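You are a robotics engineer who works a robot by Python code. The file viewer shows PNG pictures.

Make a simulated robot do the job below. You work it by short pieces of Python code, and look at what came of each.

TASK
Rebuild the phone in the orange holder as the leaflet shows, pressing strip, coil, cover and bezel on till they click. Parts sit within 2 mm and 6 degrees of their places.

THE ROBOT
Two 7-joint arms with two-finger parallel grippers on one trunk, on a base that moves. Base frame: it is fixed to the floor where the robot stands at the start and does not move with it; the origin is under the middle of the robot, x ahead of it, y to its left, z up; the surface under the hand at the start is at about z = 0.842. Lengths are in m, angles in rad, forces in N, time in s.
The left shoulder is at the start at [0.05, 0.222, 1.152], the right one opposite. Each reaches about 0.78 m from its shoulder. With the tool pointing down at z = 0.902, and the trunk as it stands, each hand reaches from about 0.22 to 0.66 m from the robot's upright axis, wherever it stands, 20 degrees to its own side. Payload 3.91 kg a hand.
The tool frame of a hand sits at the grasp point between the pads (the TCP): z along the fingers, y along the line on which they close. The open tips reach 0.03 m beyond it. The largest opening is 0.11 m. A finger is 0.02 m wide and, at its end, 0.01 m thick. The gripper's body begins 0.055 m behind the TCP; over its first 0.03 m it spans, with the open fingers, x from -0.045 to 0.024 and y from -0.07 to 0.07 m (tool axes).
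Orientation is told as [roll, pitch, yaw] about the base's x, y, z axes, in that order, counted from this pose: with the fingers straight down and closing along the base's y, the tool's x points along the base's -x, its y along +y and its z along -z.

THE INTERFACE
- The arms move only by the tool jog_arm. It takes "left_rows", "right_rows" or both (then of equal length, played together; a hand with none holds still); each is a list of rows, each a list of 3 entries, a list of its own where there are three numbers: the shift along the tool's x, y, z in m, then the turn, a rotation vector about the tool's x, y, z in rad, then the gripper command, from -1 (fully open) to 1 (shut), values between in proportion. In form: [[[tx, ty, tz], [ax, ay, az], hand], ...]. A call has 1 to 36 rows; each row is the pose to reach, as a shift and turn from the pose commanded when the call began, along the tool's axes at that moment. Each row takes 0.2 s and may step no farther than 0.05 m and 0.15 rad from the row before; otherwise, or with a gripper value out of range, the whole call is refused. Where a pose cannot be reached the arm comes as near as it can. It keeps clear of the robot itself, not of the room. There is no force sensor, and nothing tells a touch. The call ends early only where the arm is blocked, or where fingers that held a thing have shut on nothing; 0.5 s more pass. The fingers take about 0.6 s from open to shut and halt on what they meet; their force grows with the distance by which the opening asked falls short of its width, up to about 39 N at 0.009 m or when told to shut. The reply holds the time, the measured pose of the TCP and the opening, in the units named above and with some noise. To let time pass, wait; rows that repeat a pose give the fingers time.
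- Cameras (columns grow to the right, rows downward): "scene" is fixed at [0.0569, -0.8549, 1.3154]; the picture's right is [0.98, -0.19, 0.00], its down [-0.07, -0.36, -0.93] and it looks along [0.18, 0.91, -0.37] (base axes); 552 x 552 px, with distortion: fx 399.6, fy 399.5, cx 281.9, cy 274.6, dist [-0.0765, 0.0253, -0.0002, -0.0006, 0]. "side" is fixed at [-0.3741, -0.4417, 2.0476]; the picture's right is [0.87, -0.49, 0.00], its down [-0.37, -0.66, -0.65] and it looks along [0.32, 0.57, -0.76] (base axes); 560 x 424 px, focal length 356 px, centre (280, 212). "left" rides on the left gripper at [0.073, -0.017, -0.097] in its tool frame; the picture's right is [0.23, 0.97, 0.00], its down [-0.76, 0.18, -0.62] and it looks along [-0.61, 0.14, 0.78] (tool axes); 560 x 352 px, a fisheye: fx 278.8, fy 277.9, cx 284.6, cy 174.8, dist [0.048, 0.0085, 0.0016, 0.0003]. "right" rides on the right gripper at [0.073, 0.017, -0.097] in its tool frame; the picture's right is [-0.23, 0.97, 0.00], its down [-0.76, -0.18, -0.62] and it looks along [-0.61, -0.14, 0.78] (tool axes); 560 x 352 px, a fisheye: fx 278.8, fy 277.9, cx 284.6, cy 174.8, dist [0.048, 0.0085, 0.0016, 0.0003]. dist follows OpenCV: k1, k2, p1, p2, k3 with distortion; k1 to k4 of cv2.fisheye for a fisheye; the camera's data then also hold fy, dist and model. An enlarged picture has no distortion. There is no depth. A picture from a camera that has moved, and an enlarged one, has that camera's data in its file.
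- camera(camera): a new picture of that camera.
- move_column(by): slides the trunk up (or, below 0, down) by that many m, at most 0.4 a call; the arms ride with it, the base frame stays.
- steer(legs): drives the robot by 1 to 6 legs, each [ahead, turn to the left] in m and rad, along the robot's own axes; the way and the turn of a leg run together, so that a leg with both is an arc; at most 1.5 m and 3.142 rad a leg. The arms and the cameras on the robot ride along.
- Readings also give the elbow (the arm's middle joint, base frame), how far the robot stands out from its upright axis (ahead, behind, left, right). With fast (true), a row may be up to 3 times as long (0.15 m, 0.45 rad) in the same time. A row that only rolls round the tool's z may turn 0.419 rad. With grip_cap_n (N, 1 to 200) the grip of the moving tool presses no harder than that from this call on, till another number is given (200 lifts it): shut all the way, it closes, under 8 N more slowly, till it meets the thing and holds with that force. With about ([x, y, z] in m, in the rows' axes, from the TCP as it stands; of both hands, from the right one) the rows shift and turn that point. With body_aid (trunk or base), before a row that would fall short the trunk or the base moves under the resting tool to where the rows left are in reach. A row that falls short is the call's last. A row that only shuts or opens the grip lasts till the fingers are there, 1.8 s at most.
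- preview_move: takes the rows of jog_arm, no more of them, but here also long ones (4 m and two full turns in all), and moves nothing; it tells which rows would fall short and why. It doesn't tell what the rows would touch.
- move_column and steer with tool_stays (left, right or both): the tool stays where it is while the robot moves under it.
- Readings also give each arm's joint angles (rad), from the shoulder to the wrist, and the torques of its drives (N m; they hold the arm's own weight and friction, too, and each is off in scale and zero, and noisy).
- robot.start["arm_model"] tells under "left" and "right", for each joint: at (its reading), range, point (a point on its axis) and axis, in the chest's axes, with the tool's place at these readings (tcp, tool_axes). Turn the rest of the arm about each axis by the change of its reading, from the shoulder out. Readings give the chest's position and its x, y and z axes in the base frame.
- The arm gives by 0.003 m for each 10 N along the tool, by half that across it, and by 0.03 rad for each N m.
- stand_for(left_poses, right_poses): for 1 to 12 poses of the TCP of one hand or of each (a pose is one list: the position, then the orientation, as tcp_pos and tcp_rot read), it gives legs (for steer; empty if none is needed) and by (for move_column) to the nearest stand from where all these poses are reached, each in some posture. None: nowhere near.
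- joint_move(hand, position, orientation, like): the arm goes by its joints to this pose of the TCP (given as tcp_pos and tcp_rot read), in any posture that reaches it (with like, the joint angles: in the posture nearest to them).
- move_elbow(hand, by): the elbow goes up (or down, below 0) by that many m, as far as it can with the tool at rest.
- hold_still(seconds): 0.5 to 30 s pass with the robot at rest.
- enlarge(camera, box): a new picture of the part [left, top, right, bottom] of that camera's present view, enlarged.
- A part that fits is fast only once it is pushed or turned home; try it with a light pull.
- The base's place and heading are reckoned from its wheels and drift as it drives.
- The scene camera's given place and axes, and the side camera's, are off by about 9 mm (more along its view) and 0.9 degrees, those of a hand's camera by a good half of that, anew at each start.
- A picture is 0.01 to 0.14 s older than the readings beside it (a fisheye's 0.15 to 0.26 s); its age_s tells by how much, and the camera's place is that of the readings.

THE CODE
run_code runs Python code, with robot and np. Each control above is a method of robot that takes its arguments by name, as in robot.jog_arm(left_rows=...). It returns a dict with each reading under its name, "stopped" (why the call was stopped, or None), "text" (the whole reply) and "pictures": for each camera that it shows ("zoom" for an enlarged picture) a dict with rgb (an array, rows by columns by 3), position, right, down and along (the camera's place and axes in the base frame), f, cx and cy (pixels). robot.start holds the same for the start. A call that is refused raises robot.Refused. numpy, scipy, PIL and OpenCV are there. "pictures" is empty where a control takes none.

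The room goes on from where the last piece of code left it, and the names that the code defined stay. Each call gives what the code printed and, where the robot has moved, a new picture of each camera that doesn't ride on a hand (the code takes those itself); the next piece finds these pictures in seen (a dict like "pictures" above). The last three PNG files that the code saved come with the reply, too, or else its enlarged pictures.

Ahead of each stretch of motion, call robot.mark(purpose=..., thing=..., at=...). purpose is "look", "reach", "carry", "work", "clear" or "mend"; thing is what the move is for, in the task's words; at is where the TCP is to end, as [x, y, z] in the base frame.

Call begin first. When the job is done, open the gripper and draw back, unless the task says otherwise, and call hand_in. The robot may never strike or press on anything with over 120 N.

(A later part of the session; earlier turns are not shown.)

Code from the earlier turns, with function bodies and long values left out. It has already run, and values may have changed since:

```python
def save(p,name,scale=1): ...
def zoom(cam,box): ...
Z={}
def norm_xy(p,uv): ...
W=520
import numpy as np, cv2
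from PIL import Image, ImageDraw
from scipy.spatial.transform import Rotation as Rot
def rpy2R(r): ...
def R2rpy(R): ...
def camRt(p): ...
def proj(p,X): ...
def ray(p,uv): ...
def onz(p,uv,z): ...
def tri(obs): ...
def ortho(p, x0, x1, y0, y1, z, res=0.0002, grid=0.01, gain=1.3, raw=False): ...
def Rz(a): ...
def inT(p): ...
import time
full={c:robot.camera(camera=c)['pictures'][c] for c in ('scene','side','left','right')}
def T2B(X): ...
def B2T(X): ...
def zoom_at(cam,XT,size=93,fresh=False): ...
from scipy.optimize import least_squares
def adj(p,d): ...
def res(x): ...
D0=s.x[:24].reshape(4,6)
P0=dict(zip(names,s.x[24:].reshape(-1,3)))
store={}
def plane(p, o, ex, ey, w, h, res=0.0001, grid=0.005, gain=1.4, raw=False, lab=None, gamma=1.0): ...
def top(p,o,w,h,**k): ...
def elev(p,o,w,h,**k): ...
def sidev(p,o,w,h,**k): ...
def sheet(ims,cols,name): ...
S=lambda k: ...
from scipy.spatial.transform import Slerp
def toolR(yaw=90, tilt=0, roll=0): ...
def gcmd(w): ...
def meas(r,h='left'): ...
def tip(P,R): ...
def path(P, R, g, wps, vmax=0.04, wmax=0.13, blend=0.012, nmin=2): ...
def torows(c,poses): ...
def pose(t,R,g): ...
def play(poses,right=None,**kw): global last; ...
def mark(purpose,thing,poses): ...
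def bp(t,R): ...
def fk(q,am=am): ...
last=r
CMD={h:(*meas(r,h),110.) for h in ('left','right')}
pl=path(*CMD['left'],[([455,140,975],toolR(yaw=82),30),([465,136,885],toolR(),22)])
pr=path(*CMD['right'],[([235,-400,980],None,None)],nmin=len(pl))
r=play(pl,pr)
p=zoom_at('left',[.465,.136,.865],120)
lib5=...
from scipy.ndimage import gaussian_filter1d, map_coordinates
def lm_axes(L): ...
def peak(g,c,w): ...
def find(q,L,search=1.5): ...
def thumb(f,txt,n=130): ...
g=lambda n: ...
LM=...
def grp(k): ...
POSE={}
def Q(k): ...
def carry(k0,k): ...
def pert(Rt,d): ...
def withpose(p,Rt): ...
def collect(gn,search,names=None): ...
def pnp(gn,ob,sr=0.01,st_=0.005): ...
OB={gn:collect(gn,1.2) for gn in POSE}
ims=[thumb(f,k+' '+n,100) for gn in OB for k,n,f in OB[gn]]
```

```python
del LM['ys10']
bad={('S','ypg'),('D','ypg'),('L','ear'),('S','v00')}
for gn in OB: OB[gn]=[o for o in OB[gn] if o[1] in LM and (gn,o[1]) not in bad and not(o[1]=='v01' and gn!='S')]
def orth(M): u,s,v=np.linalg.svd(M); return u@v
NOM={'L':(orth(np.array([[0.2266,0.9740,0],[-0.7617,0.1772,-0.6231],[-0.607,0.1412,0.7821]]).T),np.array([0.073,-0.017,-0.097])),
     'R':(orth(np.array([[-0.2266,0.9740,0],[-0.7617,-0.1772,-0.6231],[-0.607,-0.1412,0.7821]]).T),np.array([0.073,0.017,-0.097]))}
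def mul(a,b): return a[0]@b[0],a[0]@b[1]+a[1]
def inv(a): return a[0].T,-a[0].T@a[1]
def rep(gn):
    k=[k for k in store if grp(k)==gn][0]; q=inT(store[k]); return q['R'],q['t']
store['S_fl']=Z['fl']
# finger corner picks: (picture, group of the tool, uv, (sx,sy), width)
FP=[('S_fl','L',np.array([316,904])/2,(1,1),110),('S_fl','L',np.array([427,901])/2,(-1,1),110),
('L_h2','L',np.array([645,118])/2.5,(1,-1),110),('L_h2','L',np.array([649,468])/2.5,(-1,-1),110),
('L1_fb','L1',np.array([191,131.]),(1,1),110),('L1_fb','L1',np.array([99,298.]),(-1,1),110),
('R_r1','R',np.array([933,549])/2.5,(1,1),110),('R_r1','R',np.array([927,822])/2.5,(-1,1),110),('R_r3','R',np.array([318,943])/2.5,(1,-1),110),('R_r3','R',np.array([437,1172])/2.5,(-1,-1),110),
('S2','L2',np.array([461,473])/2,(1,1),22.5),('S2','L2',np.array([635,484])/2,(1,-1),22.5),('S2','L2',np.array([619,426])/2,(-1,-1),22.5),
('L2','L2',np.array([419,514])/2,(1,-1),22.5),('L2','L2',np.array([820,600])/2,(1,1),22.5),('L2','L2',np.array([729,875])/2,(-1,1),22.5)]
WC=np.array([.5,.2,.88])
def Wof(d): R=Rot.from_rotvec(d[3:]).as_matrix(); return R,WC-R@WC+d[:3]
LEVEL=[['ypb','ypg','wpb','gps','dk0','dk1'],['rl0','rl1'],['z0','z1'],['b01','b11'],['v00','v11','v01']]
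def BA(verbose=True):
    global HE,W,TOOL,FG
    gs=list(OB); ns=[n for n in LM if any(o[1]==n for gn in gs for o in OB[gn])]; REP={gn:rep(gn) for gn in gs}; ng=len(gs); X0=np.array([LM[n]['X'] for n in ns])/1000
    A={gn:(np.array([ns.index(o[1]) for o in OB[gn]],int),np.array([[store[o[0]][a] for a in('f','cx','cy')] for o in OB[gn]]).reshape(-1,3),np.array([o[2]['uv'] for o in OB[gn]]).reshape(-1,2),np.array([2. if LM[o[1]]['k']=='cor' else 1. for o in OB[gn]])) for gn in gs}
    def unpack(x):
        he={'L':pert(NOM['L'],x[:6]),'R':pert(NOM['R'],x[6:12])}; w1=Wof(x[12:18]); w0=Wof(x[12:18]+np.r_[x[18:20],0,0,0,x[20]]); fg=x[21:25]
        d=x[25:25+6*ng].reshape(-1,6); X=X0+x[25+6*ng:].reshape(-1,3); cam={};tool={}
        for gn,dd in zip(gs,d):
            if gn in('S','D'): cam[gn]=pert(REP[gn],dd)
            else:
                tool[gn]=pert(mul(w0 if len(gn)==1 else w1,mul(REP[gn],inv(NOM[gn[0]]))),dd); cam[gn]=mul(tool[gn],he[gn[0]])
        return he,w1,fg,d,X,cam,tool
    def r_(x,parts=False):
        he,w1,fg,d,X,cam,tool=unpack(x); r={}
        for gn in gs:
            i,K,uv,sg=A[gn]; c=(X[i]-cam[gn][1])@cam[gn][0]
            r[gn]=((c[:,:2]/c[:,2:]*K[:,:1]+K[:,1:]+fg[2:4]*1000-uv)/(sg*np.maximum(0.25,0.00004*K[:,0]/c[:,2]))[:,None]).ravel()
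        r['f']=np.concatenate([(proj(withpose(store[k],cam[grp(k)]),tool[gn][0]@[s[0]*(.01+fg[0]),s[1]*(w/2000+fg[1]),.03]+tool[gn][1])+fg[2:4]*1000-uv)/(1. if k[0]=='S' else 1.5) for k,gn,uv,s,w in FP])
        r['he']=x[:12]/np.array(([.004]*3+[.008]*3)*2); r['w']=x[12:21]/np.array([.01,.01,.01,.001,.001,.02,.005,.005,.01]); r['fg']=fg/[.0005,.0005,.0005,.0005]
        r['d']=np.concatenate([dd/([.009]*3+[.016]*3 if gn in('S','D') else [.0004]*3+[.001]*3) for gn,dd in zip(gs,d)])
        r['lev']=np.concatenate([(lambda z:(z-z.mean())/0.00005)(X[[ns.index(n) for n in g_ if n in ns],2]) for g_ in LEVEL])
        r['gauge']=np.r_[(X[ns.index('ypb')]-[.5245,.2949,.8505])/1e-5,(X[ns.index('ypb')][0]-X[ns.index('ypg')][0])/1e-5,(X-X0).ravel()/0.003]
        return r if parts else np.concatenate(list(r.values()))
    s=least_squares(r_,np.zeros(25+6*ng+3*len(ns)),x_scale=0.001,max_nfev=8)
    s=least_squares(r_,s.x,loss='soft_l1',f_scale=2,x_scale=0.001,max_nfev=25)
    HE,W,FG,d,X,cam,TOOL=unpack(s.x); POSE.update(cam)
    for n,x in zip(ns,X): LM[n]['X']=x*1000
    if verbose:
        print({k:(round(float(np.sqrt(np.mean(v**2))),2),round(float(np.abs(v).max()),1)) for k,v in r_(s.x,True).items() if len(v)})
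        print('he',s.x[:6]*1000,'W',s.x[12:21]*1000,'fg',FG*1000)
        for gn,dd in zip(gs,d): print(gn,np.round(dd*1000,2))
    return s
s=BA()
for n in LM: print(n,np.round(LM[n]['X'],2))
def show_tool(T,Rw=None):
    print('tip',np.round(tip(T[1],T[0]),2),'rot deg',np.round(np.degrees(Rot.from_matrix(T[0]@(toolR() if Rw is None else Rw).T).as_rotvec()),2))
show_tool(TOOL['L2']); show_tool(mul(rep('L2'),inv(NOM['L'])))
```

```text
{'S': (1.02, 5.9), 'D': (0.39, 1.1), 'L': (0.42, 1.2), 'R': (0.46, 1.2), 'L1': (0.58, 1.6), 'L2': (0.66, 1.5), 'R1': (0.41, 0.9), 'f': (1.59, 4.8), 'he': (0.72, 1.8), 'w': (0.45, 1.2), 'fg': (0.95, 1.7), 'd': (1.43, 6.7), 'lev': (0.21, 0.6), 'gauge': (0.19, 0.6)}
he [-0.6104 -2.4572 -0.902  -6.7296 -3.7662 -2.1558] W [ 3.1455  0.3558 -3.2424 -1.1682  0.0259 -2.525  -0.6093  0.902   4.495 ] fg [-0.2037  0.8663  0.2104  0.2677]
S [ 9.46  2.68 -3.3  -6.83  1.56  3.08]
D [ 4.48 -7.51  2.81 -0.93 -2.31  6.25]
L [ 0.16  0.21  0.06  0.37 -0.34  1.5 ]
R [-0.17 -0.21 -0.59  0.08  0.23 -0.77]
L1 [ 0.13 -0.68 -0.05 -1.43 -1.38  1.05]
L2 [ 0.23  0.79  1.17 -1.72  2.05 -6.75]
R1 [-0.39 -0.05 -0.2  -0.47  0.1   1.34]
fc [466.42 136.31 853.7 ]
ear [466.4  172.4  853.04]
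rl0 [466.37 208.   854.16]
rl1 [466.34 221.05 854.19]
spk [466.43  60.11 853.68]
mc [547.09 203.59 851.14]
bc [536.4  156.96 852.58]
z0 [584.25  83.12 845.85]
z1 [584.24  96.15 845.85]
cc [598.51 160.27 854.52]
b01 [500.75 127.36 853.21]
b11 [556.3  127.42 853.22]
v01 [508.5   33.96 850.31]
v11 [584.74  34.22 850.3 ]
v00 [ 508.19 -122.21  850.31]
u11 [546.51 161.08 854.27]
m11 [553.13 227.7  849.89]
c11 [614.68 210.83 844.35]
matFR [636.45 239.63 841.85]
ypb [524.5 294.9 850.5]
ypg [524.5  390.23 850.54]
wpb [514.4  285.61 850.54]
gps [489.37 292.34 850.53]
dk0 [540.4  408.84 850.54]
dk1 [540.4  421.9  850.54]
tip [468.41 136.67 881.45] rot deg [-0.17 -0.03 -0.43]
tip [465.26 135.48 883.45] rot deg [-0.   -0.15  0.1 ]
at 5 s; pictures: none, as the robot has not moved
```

```python
import inspect,re
SIG=dict(tool=[.0008]*3+[.004]*3)
def BA(verbose=True,gs=None):
    global HE,W,FG
    gs=gs or list(OB); ns=[n for n in LM if any(o[1]==n for gn in gs for o in OB[gn])]; REP={gn:rep(gn) for gn in gs}; ng=len(gs); X0=np.array([LM[n]['X'] for n in ns])/1000
    A={gn:(np.array([ns.index(o[1]) for o in OB[gn]],int),np.array([[store[o[0]][a] for a in('f','cx','cy')] for o in OB[gn]]).reshape(-1,3),np.array([o[2]['uv'] for o in OB[gn]]).reshape(-1,2),np.array([2. if LM[o[1]]['k']=='cor' else 1. for o in OB[gn]])) for gn in gs}
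    def unpack(x):
        he={'L':pert(NOM['L'],x[:6]),'R':pert(NOM['R'],x[6:12])}; w1=Wof(x[12:18]); w0=Wof(x[12:18]+np.r_[x[18:20],0,0,0,x[20]]); fg=x[21:25]
        d=x[25:25+6*ng].reshape(-1,6); X=X0+x[25+6*ng:].reshape(-1,3); cam={};tool={}
        for gn,dd in zip(gs,d):
            if gn in('S','D'): cam[gn]=pert(REP[gn],dd)
            else:
                tool[gn]=pert(mul(w0 if len(gn)==1 else w1,mul(REP[gn],inv(NOM[gn[0]]))),dd); cam[gn]=mul(tool[gn],he[gn[0]])
        return he,w1,fg,d,X,cam,tool
    def r_(x,parts=False):
        he,w1,fg,d,X,cam,tool=unpack(x); r={}
        for gn in gs:
            i,K,uv,sg=A[gn]; c=(X[i]-cam[gn][1])@cam[gn][0]
            r[gn]=((c[:,:2]/c[:,2:]*K[:,:1]+K[:,1:]-uv)/(sg*np.maximum(0.25,0.00003*K[:,0]/c[:,2]))[:,None]).ravel()
        r['f']=np.concatenate([(proj(withpose(store[k],cam[grp(k)]),tool[gn][0]@[s[0]*(.01+fg[0]),s[1]*(w/2000+fg[1]),.03]+tool[gn][1])-uv)/(0.6 if k[0]=='S' else 1.5) for k,gn,uv,s,w in FP])
        r['he']=x[:12]/np.array(([.004]*3+[.008]*3)*2); r['w']=x[12:21]/np.array([.01,.01,.01,.001,.001,.02,.005,.005,.01]); r['fg']=fg/[.0005,.002,.0005,.0005]
        r['d']=np.concatenate([dd/([.009]*3+[.016]*3 if gn in('S','D') else SIG['tool']) for gn,dd in zip(gs,d)])
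        r['lev']=np.concatenate([(lambda z:(z-z.mean())/0.00003)(X[[ns.index(n) for n in g_ if n in ns],2]) for g_ in LEVEL])
        r['gauge']=np.r_[(X[ns.index('ypb')]-[.5245,.2949,.8505])/1e-5,(X[ns.index('ypb')][0]-X[ns.index('ypg')][0])/1e-5,(X-X0).ravel()/0.003]
        return r if parts else np.concatenate(list(r.values()))
    s=least_squares(r_,np.zeros(25+6*ng+3*len(ns)),x_scale=0.001,max_nfev=8)
    s=least_squares(r_,s.x,loss='soft_l1',f_scale=2,x_scale=0.001,max_nfev=25)
    HE,W,FG,d,X,cam,tl_=unpack(s.x); POSE.update(cam); TOOL.update(tl_)
    for n,x in zip(ns,X): LM[n]['X']=x*1000
    if verbose:
        rr=r_(s.x,True); print({k:(round(float(np.sqrt(np.mean(v**2))),2),round(float(np.abs(v).max()),1)) for k,v in rr.items() if len(v)}); print(np.round(rr['f'],1))
        print('he',s.x[:6]*1000,'W',s.x[12:21]*1000,'fg',FG*1000)
        for gn,dd in zip(gs,d): print(gn,np.round(dd*1000,2))
    return s
s=BA()
print({n:np.round(LM[n]['X'],2).tolist() for n in LM})
show_tool(TOOL['L2'])
def intool(k,gn):
    q=dict(store[k]); q['R'],q['t']=mul(inv(TOOL[gn]),POSE[grp(k)]); return q
def front(q,x=10,w=50,h=20,**k): return plane(q,[x/1000,0,.028],[0,-1,0],[0,0,-1],w/1000,h/1000,**k)
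kw=dict(res=0.00005,grid=0.002,gain=2)
sheet([front(intool('S2','L2'),**kw),front(intool('L2','L2'),**kw),plane(intool('L2','L2'),[0,.012,.028],[1,0,0],[0,0,-1],.05,.02,**kw)],1,'a.png')
```

```text
{'S': (1.02, 5.8), 'D': (0.41, 1.2), 'L': (0.54, 1.3), 'R': (0.51, 1.5), 'L1': (0.6, 1.7), 'L2': (0.66, 1.9), 'R1': (0.42, 0.9), 'f': (1.74, 6.5), 'he': (0.62, 1.4), 'w': (0.29, 0.5), 'fg': (0.3, 0.5), 'd': (0.77, 2.5), 'lev': (0.12, 0.2), 'gauge': (0.12, 0.6)}
[ 1.   0.5  0.2  0.1  1.6 -0.4  1.2  0.  -1.2 -1.3 -1.8 -0.6 -0.2  0.4  0.2  0.5 -0.3 -0.   0.1 -0.3 -6.5 -2.1  0.4 -2.3  0.1 -4.6 -1.9 -1.   1.
 -0.8  1.2 -1.9]
he [-0.5461 -1.4283 -1.3175 -1.1245 -2.7009  1.374 ] W [ 3.388   1.6945 -4.8358  0.3718  0.1183 -0.7625 -0.0205  0.7285  4.743 ] fg [-0.1853  0.9316  0.     -0.    ]
S [ 9.8   7.38 -4.76 -7.33  0.49  3.19]
D [ 6.57 -4.2  -2.4  -1.07 -3.23  6.71]
L [ 0.56 -0.11 -0.35  4.55 -0.24  3.67]
R [-0.56  0.13 -0.56 -1.39  1.88 -0.14]
L1 [ 0.47 -1.13 -0.42  2.61 -3.39  3.21]
L2 [ 0.19  0.6   2.01 -3.28  6.22 -5.11]
R1 [-0.67  0.37 -0.   -1.15  1.18  2.19]
{'fc': [466.64, 136.86, 853.78], 'ear': [466.62, 172.81, 853.1], 'rl0': [466.59, 208.26, 854.19], 'rl1': [466.55, 221.26, 854.2], 'spk': [466.66, 60.96, 853.82], 'mc': [546.98, 203.9, 851.26], 'bc': [536.34, 157.45, 852.71], 'z0': [584.01, 83.93, 846.1], 'z1': [584.0, 96.9, 846.09], 'cc': [598.2, 160.79, 854.68], 'b01': [500.83, 127.94, 853.36], 'b11': [556.16, 128.05, 853.37], 'v01': [508.52, 34.83, 850.57], 'v11': [584.49, 35.23, 850.57], 'v00': [508.28, -120.55, 850.58], 'u11': [546.4, 161.55, 854.41], 'm11': [553.01, 227.94, 849.99], 'c11': [614.33, 211.16, 844.53], 'matFR': [636.03, 239.88, 842.03], 'ypb': [524.5, 294.9, 850.5], 'ypg': [524.5, 389.92, 850.5], 'wpb': [514.47, 285.64, 850.5], 'gps': [489.51, 292.33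, 850.5], 'dk0': [540.34, 408.5, 850.5], 'dk1': [540.34, 421.51, 850.5]}
tip [468.6 137.7 880.6] rot deg [-0.17  0.21 -0.24]
at 5 s; pictures: a.png
```

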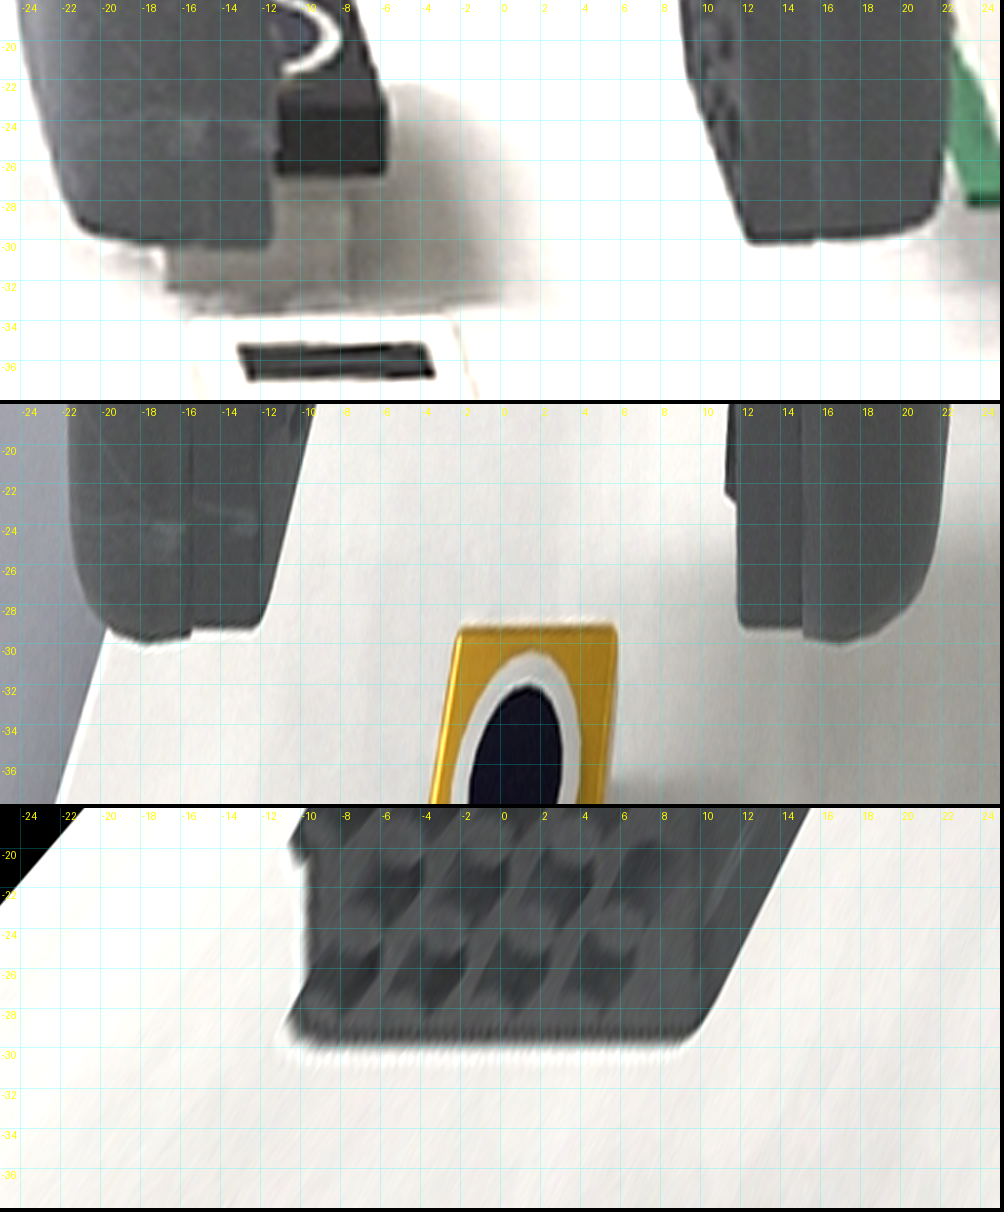

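```python
NG=[2]
def box_at(gn,X,size):
    p=dict(full['left']); p['R'],p['t']=POSE[gn]; uv=proj(p,np.array(X)/1000); h,w=p['rgb'].shape[:2]
    return uv,[int(np.clip(round(uv[0]-size/2),0,w-size)),int(np.clip(round(uv[1]-size/2),0,h-size))]
def hz(gn,X,size=100):
    uv,(l,t)=box_at(gn,X,size); k='%s_%d'%(gn,len([k for k in store if grp(k)==gn])); store[k]=zoom('left',[l,t,l+size,t+size]); return k
def visible(T,X,w):
    # not behind the fingers or the gripper's body, seen from the hand camera
    c=HE['L'][1]; x=T[0].T@(np.array(X)/1000-T[1]); s=np.linspace(0,1,300)[:,None]; p=c+s*(x-c)
    fin=(np.abs(p[:,0])<.012)&(np.abs(p[:,1])>w/2000-.002)&(np.abs(p[:,1])<w/2000+.015)&(p[:,2]<.031)&(p[:,2]>-.055)
    body=(p[:,0]<.025)&(np.abs(p[:,1])<.055)&(p[:,2]<-.054)
    return not (fin.any() or body.any())
GONE=set()
def locate(names=None,show='lm.png',size=96,search=2.5,Rw=None):
    NG[0]+=1; gn='L%d'%NG[0]; full['left']=robot.camera(camera='left')['pictures']['left']; q=inT(full['left'])
    T=mul(W,mul((q['R'],q['t']),inv(NOM['L']))); T=(DEV[0]@T[0],T[1]+DEV[1]); POSE[gn]=mul(T,HE['L']); w=last['left_grip_width']*1000
    use=[]
    for n in (names or LM):
        uv,_=box_at(gn,LM[n]['X'],size)
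        if n in GONE or not(12<uv[0]<548 and 10<uv[1]<340) or not visible(T,LM[n]['X'],w): continue
        use.append(n)
        if not any(find(Q(k),LM[n],search) for k in store if grp(k)==gn): hz(gn,LM[n]['X'],size)
    for sr in (search,0.8):
        ob=collect(gn,sr,use); s=pnp(gn,ob,0.005,0.002)
    OB[gn]=ob; TOOL[gn]=mul(POSE[gn],inv(HE['L']))
    print(gn,sorted({o[1] for o in ob}),'rms mm',round(float(np.sqrt(np.mean(s.fun[:-6]**2))*.15),3)); show_tool(TOOL[gn],Rw)
    c=CMD['left']; print('true-cmd',np.round(tip(TOOL[gn][1],TOOL[gn][0])-tip(*c[:2]),2),np.round(np.degrees(Rot.from_matrix(TOOL[gn][0]@c[1].T).as_rotvec()),2))
    STOP[gn]=(c,last)
    if show: sheet([thumb(f,n,100) for k,n,f in ob],12,show)
    return gn
STOP={}; DEV=(np.eye(3),np.zeros(3))
def sz(X,size=60):
    p=dict(full['scene']); p['R'],p['t']=POSE['S']; uv=proj(p,np.array(X)/1000); l,t=int(round(uv[0]-size/2)),int(round(uv[1]-size/2))
    q=zoom('scene',[l,t,l+size,t+size]); q['R'],q['t']=POSE['S']; return q
def dz(X,size=80):
    p=dict(full['side']); p['R'],p['t']=POSE['D']; uv=proj(p,np.array(X)/1000); sy=int(size*424/560); l,t=int(round(uv[0]-size/2)),int(round(uv[1]-sy/2))
    q=zoom('side',[l,t,l+size,t+sy]); q['R'],q['t']=POSE['D']; return q
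def tq(q,gn): q=dict(q); q['R'],q['t']=mul(inv(TOOL[gn]),(q['R'],q['t'])); return q
gn=locate(); print(full['left']['position'],store['L2']['position'],full['left']['age_s'])
k=hz(gn,[468,137,880],120)
sheet([front(tq(sz([468,137,880]),gn),**kw),front(tq(Q(k),gn),**kw)],1,'a.png')
```

```text
L3 ['b01', 'b11', 'bc', 'c11', 'cc', 'ear', 'fc', 'm11', 'matFR', 'mc', 'u11', 'z1'] rms mm 0.048
tip [468.6  137.63 880.85] rot deg [-0.17  0.31 -0.21]
true-cmd [ 3.6   1.63 -4.15] [-0.17  0.31 -0.21]
[ 0.4773 -0.092   1.0105] [ 0.4773 -0.092   1.0105] 0.246
at 5 s; pictures: lm.png, a.png
```

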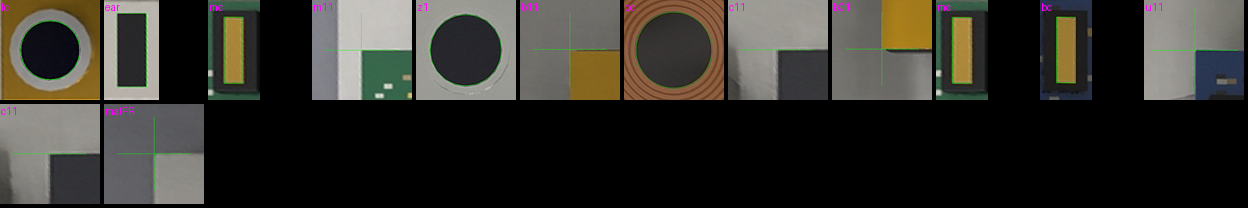

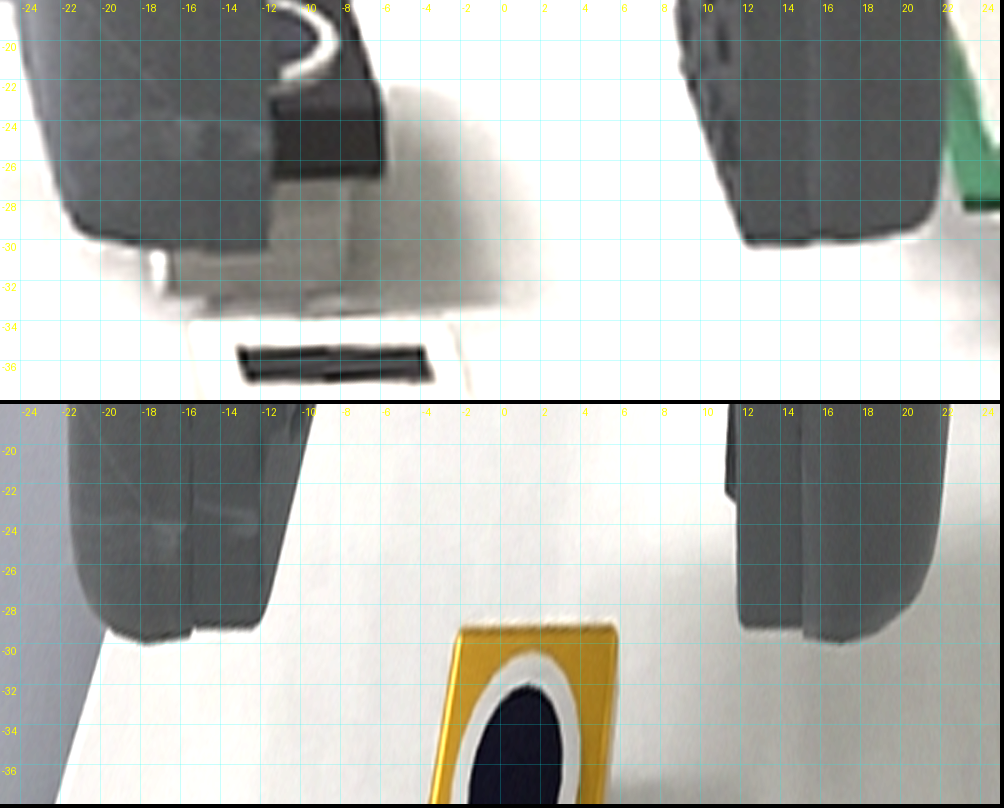

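```python
OFF=[np.array([3.6,1.63,-4.25]),Rot.from_rotvec(np.radians([-0.17,0.25,-0.22])).as_matrix()]
def cw(t,R=None,g=None,off=None):
    off=off or OFF
    return (np.array(t,float)-off[0],off[1].T@(toolR() if R is None else R),g)
def upd(gn):
    c=STOP[gn][0]; OFF[0]=tip(TOOL[gn][1],TOOL[gn][0])-tip(*c[:2]); OFF[1]=TOOL[gn][0]@c[1].T
pl=path(*CMD['left'],[cw([466.6,133.4,862],g=19),cw([466.6,133.4,851.6],g=18)],vmax=0.02,blend=0.005)
mark('reach','front camera',pl); play(pl)
gn=locate(); k=hz(gn,[466.6,136,852],100); s_=sz([466.6,136,852],50)
sheet([front(tq(s_,gn),**kw),elev(s_,[466.6,131.8,852],50,20,**kw),top(Q(k),[466.6,136,852.9],50,20,**kw)],1,'a.png')
```

```text
t 6.6 stopped None cmd tip [463.   131.77 855.85] meas-cmd [0.17 0.11 0.45] rot(deg) [-0.17  0.14 -0.01] w 0.0194
L4 ['b01', 'b11', 'bc', 'c11', 'cc', 'fc', 'matFR', 'u11', 'z1'] rms mm 0.057
tip [467.28 132.96 852.24] rot deg [ 0.02 -0.06  0.23]
true-cmd [ 4.28  1.19 -3.61] [-0.15  0.18  0.01]
at 7 s; pictures: scene, side, lm.png, a.png
```

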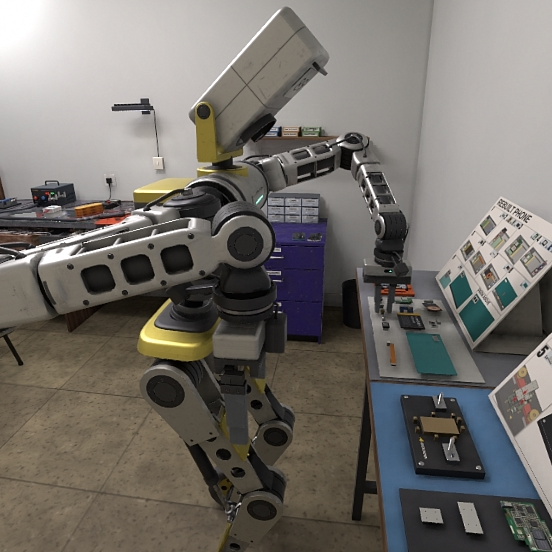

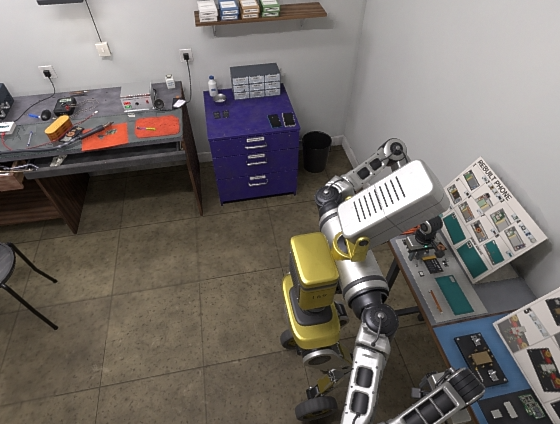

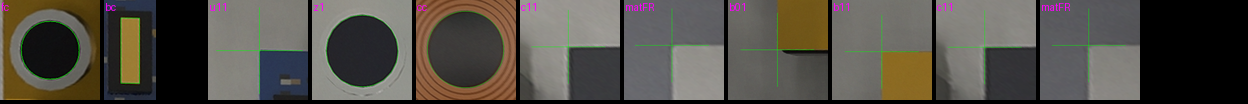

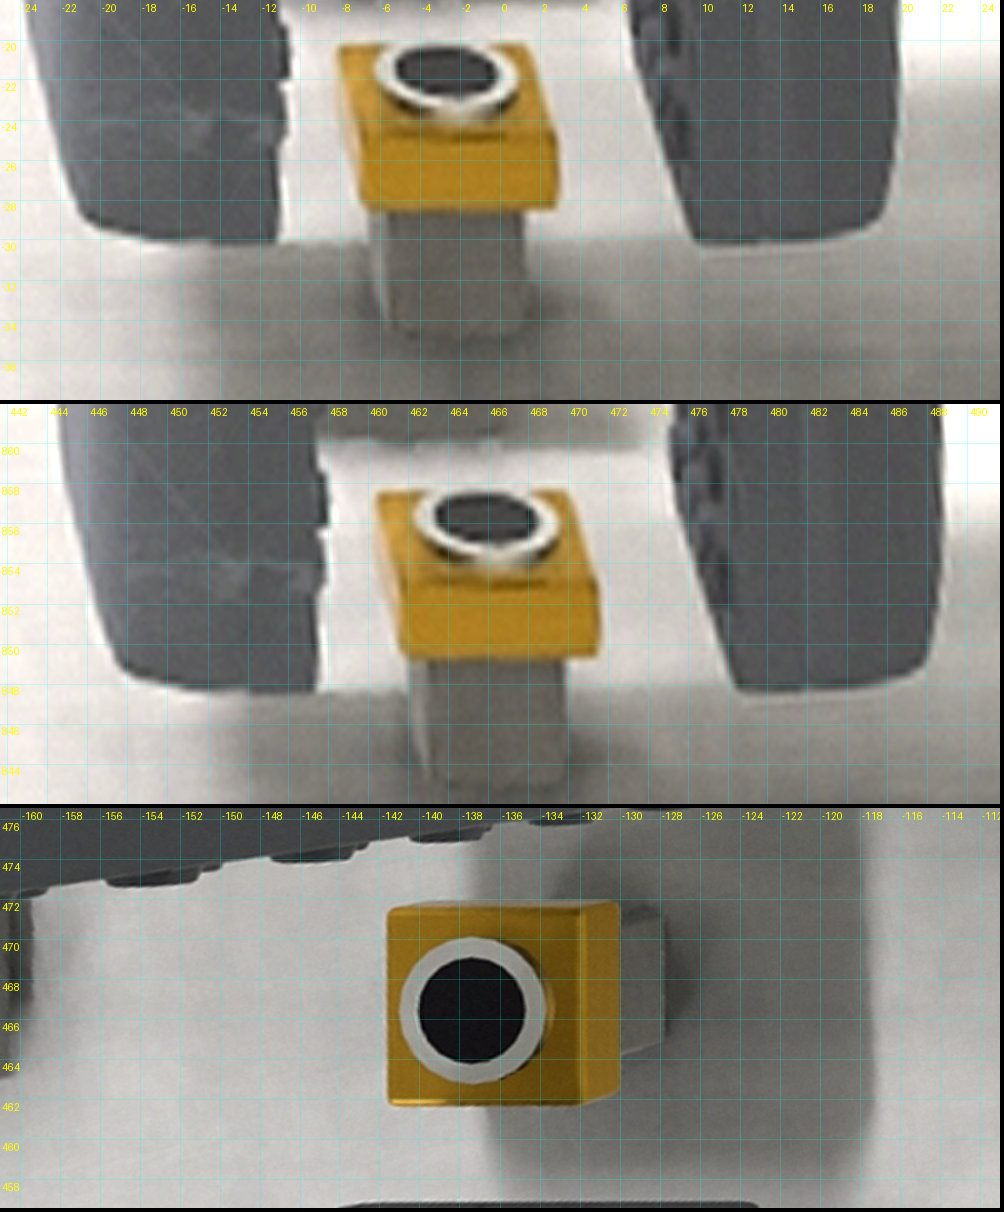

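```python
time.sleep(1)
k0=k
gn=locate(show=None); k=hz(gn,[466.6,130,852],110); s_=sz([466.6,136,852],50); d_=dz([466.6,136,852],60)
print(store[k]['age_s'],s_['age_s'])
sheet([front(tq(s_,gn),**kw),front(tq(Q(k),gn),**kw),front(tq(d_,gn),**kw)],1,'a.png'); print(last['text'])
```

```text
L5 ['b01', 'b11', 'bc', 'c11', 'cc', 'fc', 'matFR', 'u11', 'z1'] rms mm 0.057
tip [467.28 132.97 852.24] rot deg [ 0.02 -0.07  0.23]
true-cmd [ 4.28  1.2  -3.61] [-0.15  0.18  0.01]
0.244 0.106
t: 6.6
left_tcp_pos: [0.4811, -0.0202, 0.8863]
left_tcp_rot: [-0.002, 0.0, 1.255]
left_grip_width: 0.0194
left_joint angles: [1.878, 0.492, -2.224, 1.901, 1.688, -1.016, 2.85]
left_joint torques: [12.04, -0.25, 4.55, -1.4, 0.03, 0.03, -0.03]
left_elbow: [0.4671, 0.2262, 1.2223]
right_tcp_pos: [0.0979, -0.4537, 1.01]
right_tcp_rot: [0.0, 0.001, -0.313]
right_grip_width: 0.1101
right_joint angles: [1.681, 2.189, -1.424, 2.482, -1.422, 1.766, -2.838]
right_joint torques: [-1.15, -1.3, 3.49, -1.23, 0.16, -0.05, -0.1]
right_elbow: [-0.1848, -0.4293, 1.1407]
left joints allow a turn about the tool's z of: [5.76, -0.175]
trunk travel left (down, up): [-0.394, 0.088]
robot x, y, heading: [0.0608, -0.0106, -0.311]
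stands out: [0.456, 0.293, 0.418, 0.536]
chest position: [0.0633, -0.0109, 1.1559]
chest axes: [[0.9519, -0.3063, 0.0], [0.3063, 0.9519, 0.0], [0.0, 0.0, 1.0]]
at 7 s; pictures: a.png
```

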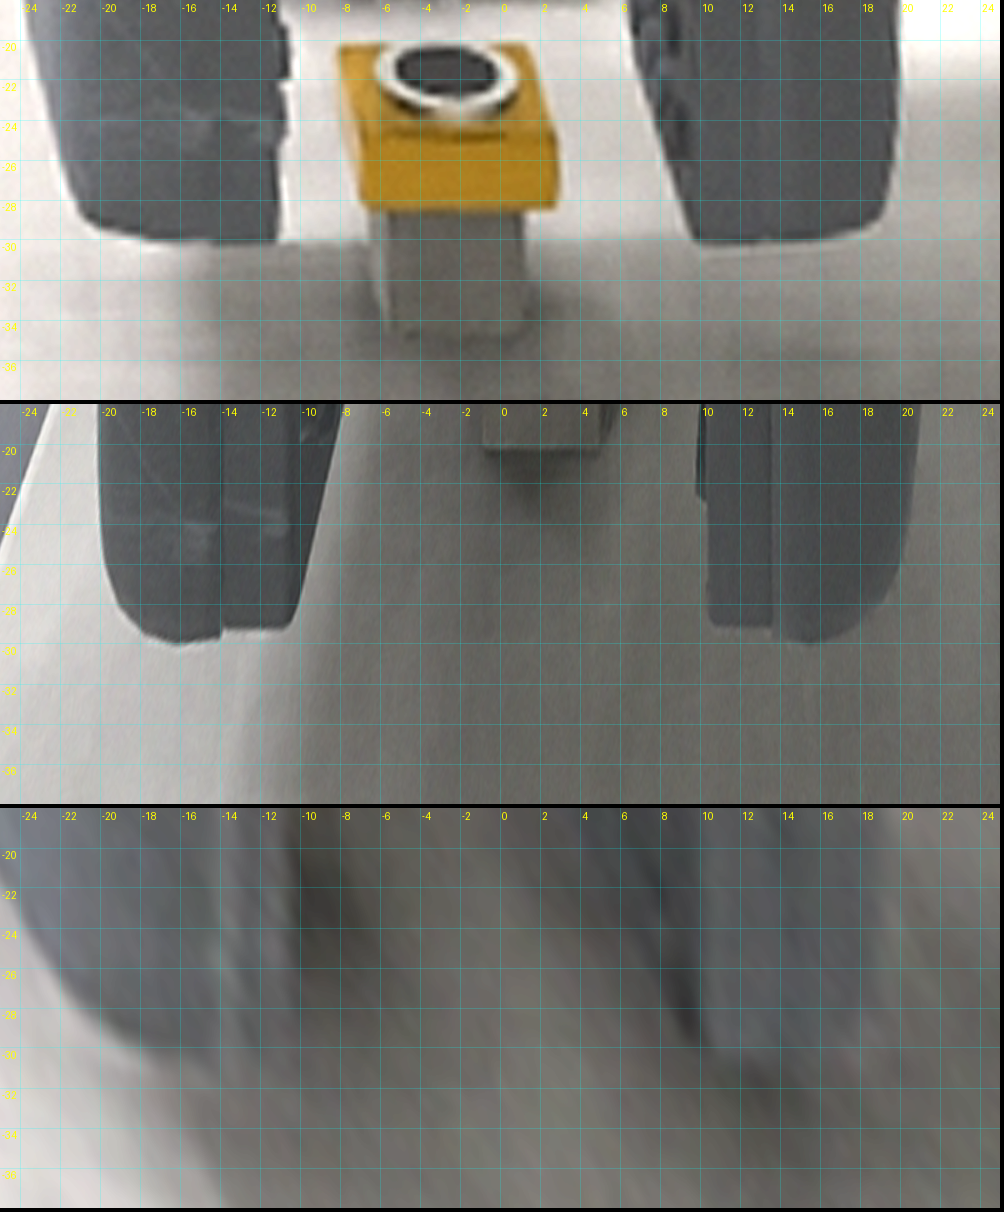

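```python
def wait(s=0.5):
    global last
    last=robot.hold_still(seconds=s); P,R=meas(last); c=CMD['left']; print('t',last['t'],'meas-cmd',np.round(tip(P,R)-tip(*c[:2]),2),'w',last['left_grip_width'])
wait()
gn=locate(show=None); k=hz(gn,[466.6,130,852],110); s_=sz([466.6,136,852],50)
sheet([front(tq(s_,gn),**kw),front(tq(Q(k),gn),**kw)],1,'a.png')
for g_ in ('L3','L5',gn): show_tool(mul(rep(g_),inv(NOM['L'])))
```

```text
t 7.1 meas-cmd [0.65 0.27 0.85] w 0.0194
L6 ['b01', 'b11', 'bc', 'c11', 'cc', 'fc', 'matFR', 'u11', 'z1'] rms mm 0.062
tip [466.79 132.79 851.16] rot deg [ 0.03 -0.05  0.22]
true-cmd [ 3.79  1.02 -4.69] [-0.14  0.2   0.  ]
tip [465.26 135.48 883.45] rot deg [-0.   -0.15  0.1 ]
tip [461.71 132.11 854.7 ] rot deg [-0.03 -0.19  0.09]
tip [462.23 132.24 855.08] rot deg [-0.04 -0.21  0.1 ]
at 7 s; pictures: scene, side, a.png
```

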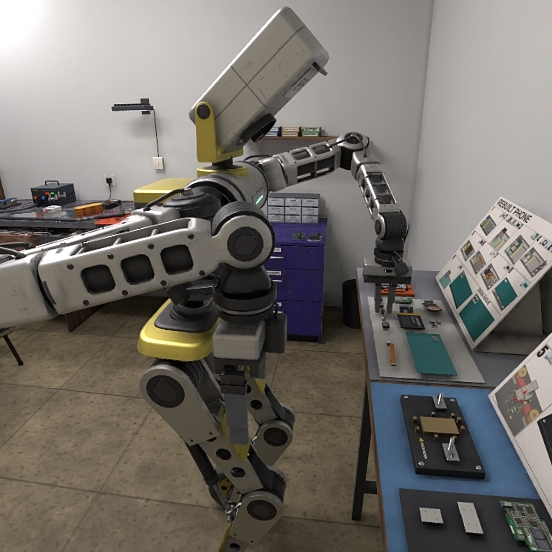

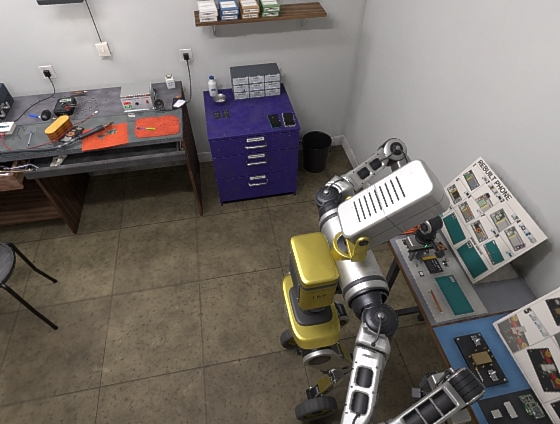

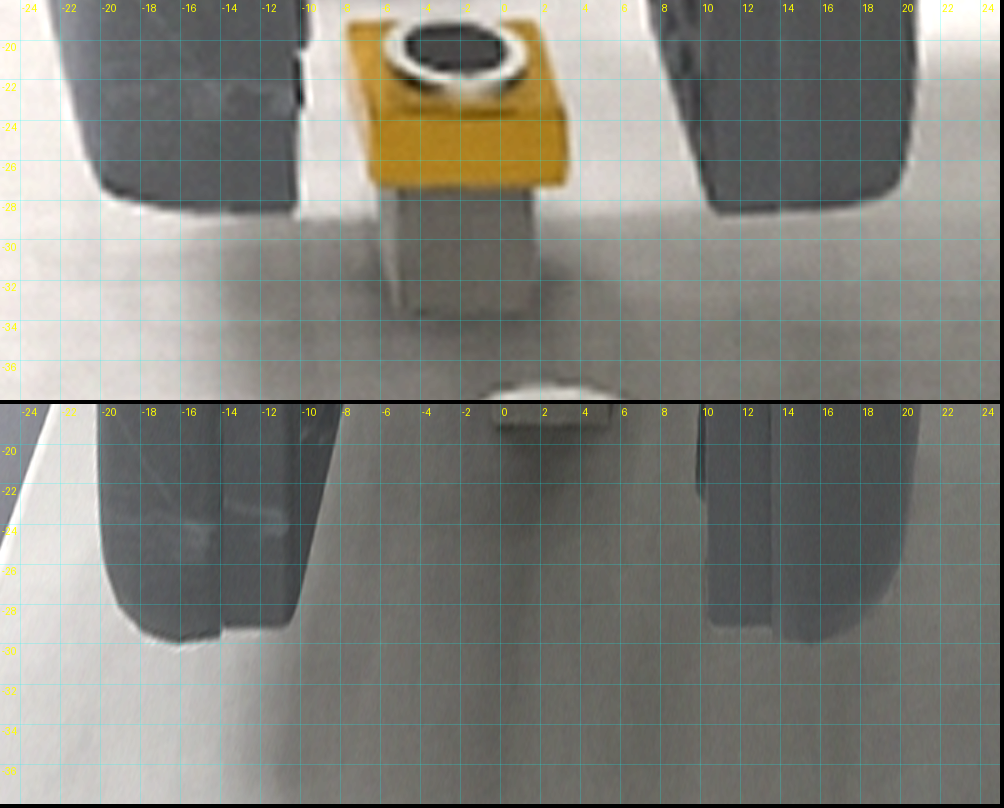

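```python
wait()
gn=locate(show=None); k=hz(gn,[466.6,133,852],120); s_=sz([466.6,136,852],50)
sheet([front(tq(s_,gn),**kw),front(tq(Q(k),gn),**kw),plane(tq(Q(k),gn),[0,.01035,.028],[1,0,0],[0,0,-1],.05,.02,**kw)],1,'a.png')
```

```text
t 7.6 meas-cmd [-0.46 -0.42  0.05] w 0.0194
L7 ['b01', 'b11', 'bc', 'c11', 'cc', 'fc', 'matFR', 'u11', 'z1'] rms mm 0.061
tip [466.9  132.86 851.42] rot deg [ 0.03 -0.06  0.23]
true-cmd [ 3.9   1.09 -4.43] [-0.14  0.19  0.01]
at 8 s; pictures: scene, side, a.png
```

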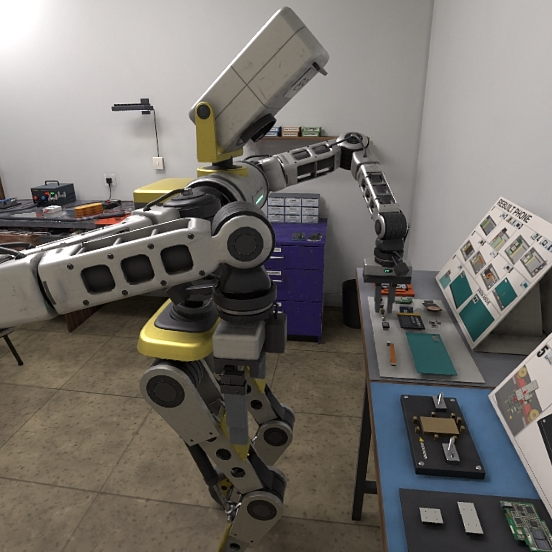

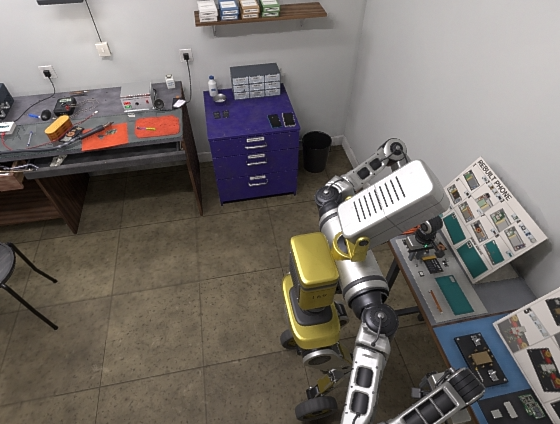

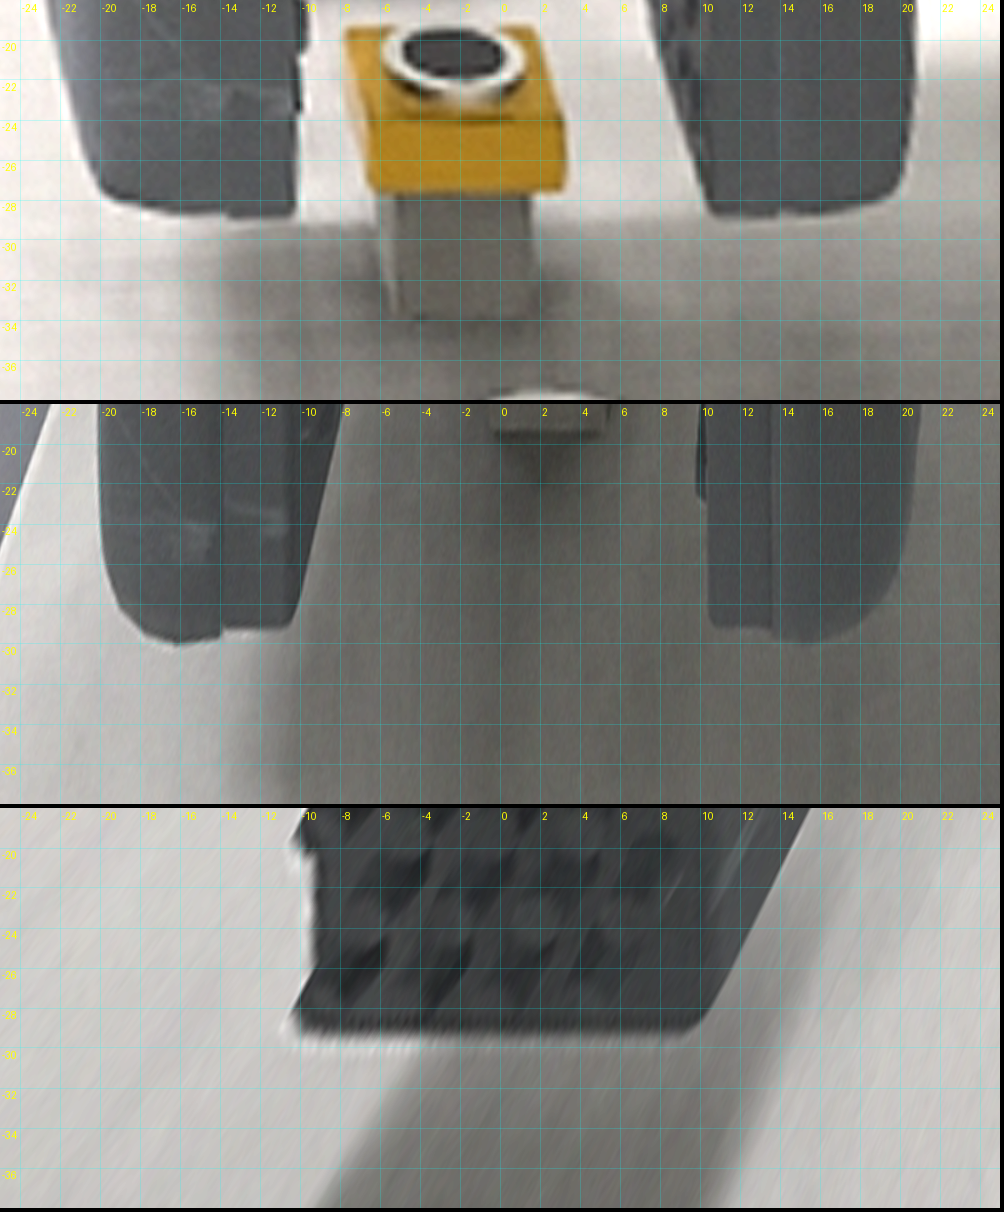

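```python
store['S7']=s_
T=TOOL[gn]; tp=lambda x,y,z: T[0]@(np.array([x,y,z])/1000)+T[1]
FP=[f for f in FP if f[1]!='L2']+[('S7',gn,proj(s_,tp(10,10.2,29.1)),(1,1),19.2),('S7',gn,proj(s_,tp(10,-10.45,29.1)),(1,-1),19.2)]*3+[(k,gn,proj(Q(k),tp(10,10.35,29.6)),(1,1),19.2),(k,gn,proj(Q(k),tp(10,-10.35,29.6)),(1,-1),19.2)]*2
for g_ in ('L3','L4','L5','L6'): OB.pop(g_)
s=BA(); show_tool(TOOL[gn]); print({n:np.round(LM[n]['X'],2).tolist() for n in LM})
upd(gn); print(OFF[0])
s_['R'],s_['t']=POSE['S']
sheet([front(tq(s_,gn),**kw),front(tq(Q(k),gn),**kw),elev(s_,[466.6,LM['fc']['X'][1]-5,852],50,20,**kw)],1,'a.png')
```

```text
{'S': (1.03, 5.7), 'D': (0.4, 1.2), 'L': (0.5, 1.3), 'R': (0.51, 1.5), 'L1': (0.59, 1.7), 'L2': (0.49, 1.0), 'R1': (0.39, 0.9), 'L7': (0.67, 1.8), 'f': (0.37, 1.0), 'he': (0.67, 1.7), 'w': (0.28, 0.5), 'fg': (0.29, 0.4), 'd': (0.7, 2.4), 'lev': (0.12, 0.2), 'gauge': (0.06, 0.3)}
[ 0.8  0.3 -0.5 -0.2  0.7 -0.6  0.2  0.2 -0.1 -0.9 -1.  -0.1 -0.1  0.4  0.2  0.5 -0.4 -0.1  0.  -0.4 -0.2  0.   0.1 -0.3 -0.2  0.   0.1 -0.3 -0.2
  0.   0.1 -0.3  0.4  0.1 -0.1  0.   0.4  0.1 -0.1  0. ]
he [-1.002  -1.8695 -0.4498 -4.0485 -2.631  -0.2297] W [ 3.4221  0.7192 -3.3895 -0.453  -0.0617 -1.9015 -0.3974  1.3757  4.284 ] fg [-0.2235  0.7641  0.     -0.    ]
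S [10.12  4.73 -3.13 -7.48  2.17  3.22]
D [ 6.01 -4.43  2.47 -2.12 -1.75  6.03]
L [ 0.31  0.08 -0.22  1.38 -0.37  2.56]
R [-0.32 -0.05 -0.61 -1.35  1.68  0.38]
L1 [-0.13 -0.15 -0.25 -0.81 -2.84  2.03]
L2 [ 0.27  0.76  1.89 -3.65  5.87 -5.88]
R1 [-0.52  0.62 -0.05 -1.42  1.48  2.58]
L7 [ 0.4  -1.65 -0.16  0.36  0.02  1.88]
tip [466.9 132.1 852.5] rot deg [-0.03 -0.19  0.1 ]
{'fc': [466.53, 136.7, 853.79], 'ear': [466.52, 172.72, 853.11], 'rl0': [466.49, 208.23, 854.22], 'rl1': [466.46, 221.26, 854.23], 'spk': [466.57, 60.63, 853.8], 'mc': [547.07, 203.8, 851.17], 'bc': [536.42, 157.29, 852.62], 'z0': [584.21, 83.55, 845.93], 'z1': [584.2, 96.55, 845.93], 'cc': [598.43, 160.59, 854.52], 'b01': [500.87, 127.78, 853.25], 'b11': [556.28, 127.82, 853.26], 'v01': [508.58, 34.57, 850.41], 'v11': [584.7, 34.74, 850.41], 'v00': [508.32, -121.52, 850.41], 'u11': [546.51, 161.37, 854.29], 'm11': [553.1, 227.86, 849.89], 'c11': [614.53, 211.0, 844.36], 'matFR': [636.28, 239.72, 841.81], 'ypb': [524.5, 294.9, 850.5], 'ypg': [524.5, 389.97, 850.51], 'wpb': [514.46, 285.65, 850.51], 'gps': [489.47, 292.37, 850.51], 'dk0': [540.35, 408.51, 850.51], 'dk1': [540.34, 421.53, 850.51]}
[ 3.8984  0.329  -3.3533]
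at 8 s; pictures: a.png
```

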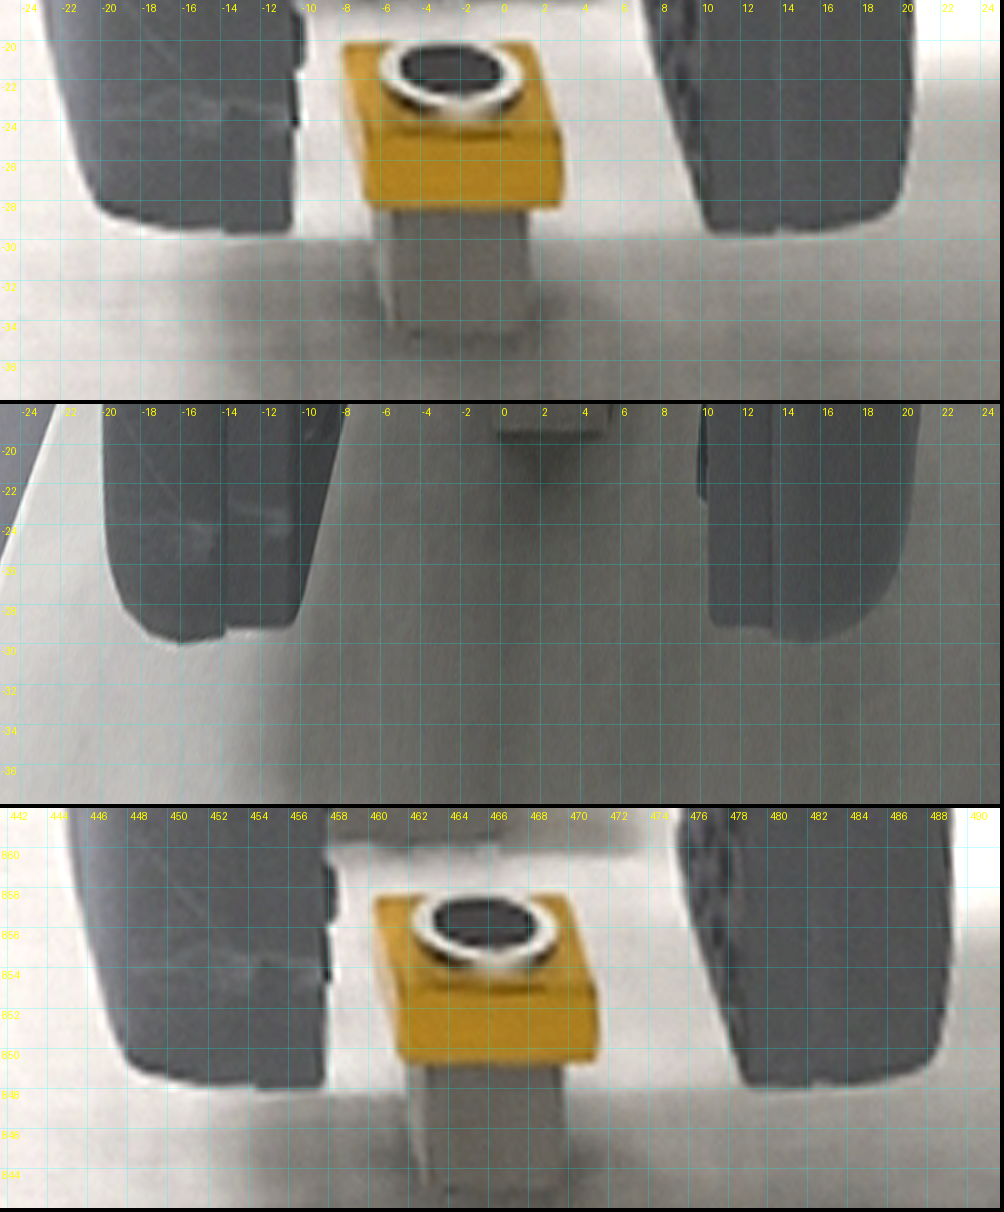

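```python
def ps(w): return pose(w[0],w[1],CMD['left'][2] if w[2] is None else w[2])
def withg(p,g): return (p[0],p[1],g)
def lerp(a,b,s):
    return (a[0]+(b[0]-a[0])*s,Slerp([0,1],Rot.from_matrix([a[1],b[1]]))(s).as_matrix(),a[2]+(b[2]-a[2])*s)
e=ps(cw([466.55,133.0,850.9]))
pl=[lerp(CMD['left'],e,0.7),e,withg(e,0)]
mark('reach','front camera',pl); play(pl,grip_cap_n=6)
GONE.add('fc')
gn=locate(show=None); k=hz(gn,[466.6,135,852],110); s_=sz([466.6,136,852],50)
f=find(Q(k),LM['fc']); print(f['d'],f['sz'],f['ok'])
sheet([elev(s_,[466.6,131.7,852],50,20,**kw),top(Q(k),[466.6,136,852.8],50,20,**kw)],1,'a.png')
```

```text
t 8.9 stopped None cmd tip [462.65 132.67 854.25] meas-cmd [-1.37  0.8  -0.15] rot(deg) [-0.19 -0.05  0.08] w 0.0089
L8 ['b01', 'b11', 'bc', 'c11', 'cc', 'matFR', 'u11', 'z1'] rms mm 0.035
tip [466.77 133.39 850.69] rot deg [-0.03 -0.14  0.13]
true-cmd [ 4.12  0.72 -3.56] [-0.23 -0.07  0.01]
[0.2228 0.0134 0.    ] [2.64] True
at 9 s; pictures: scene, side, a.png
```

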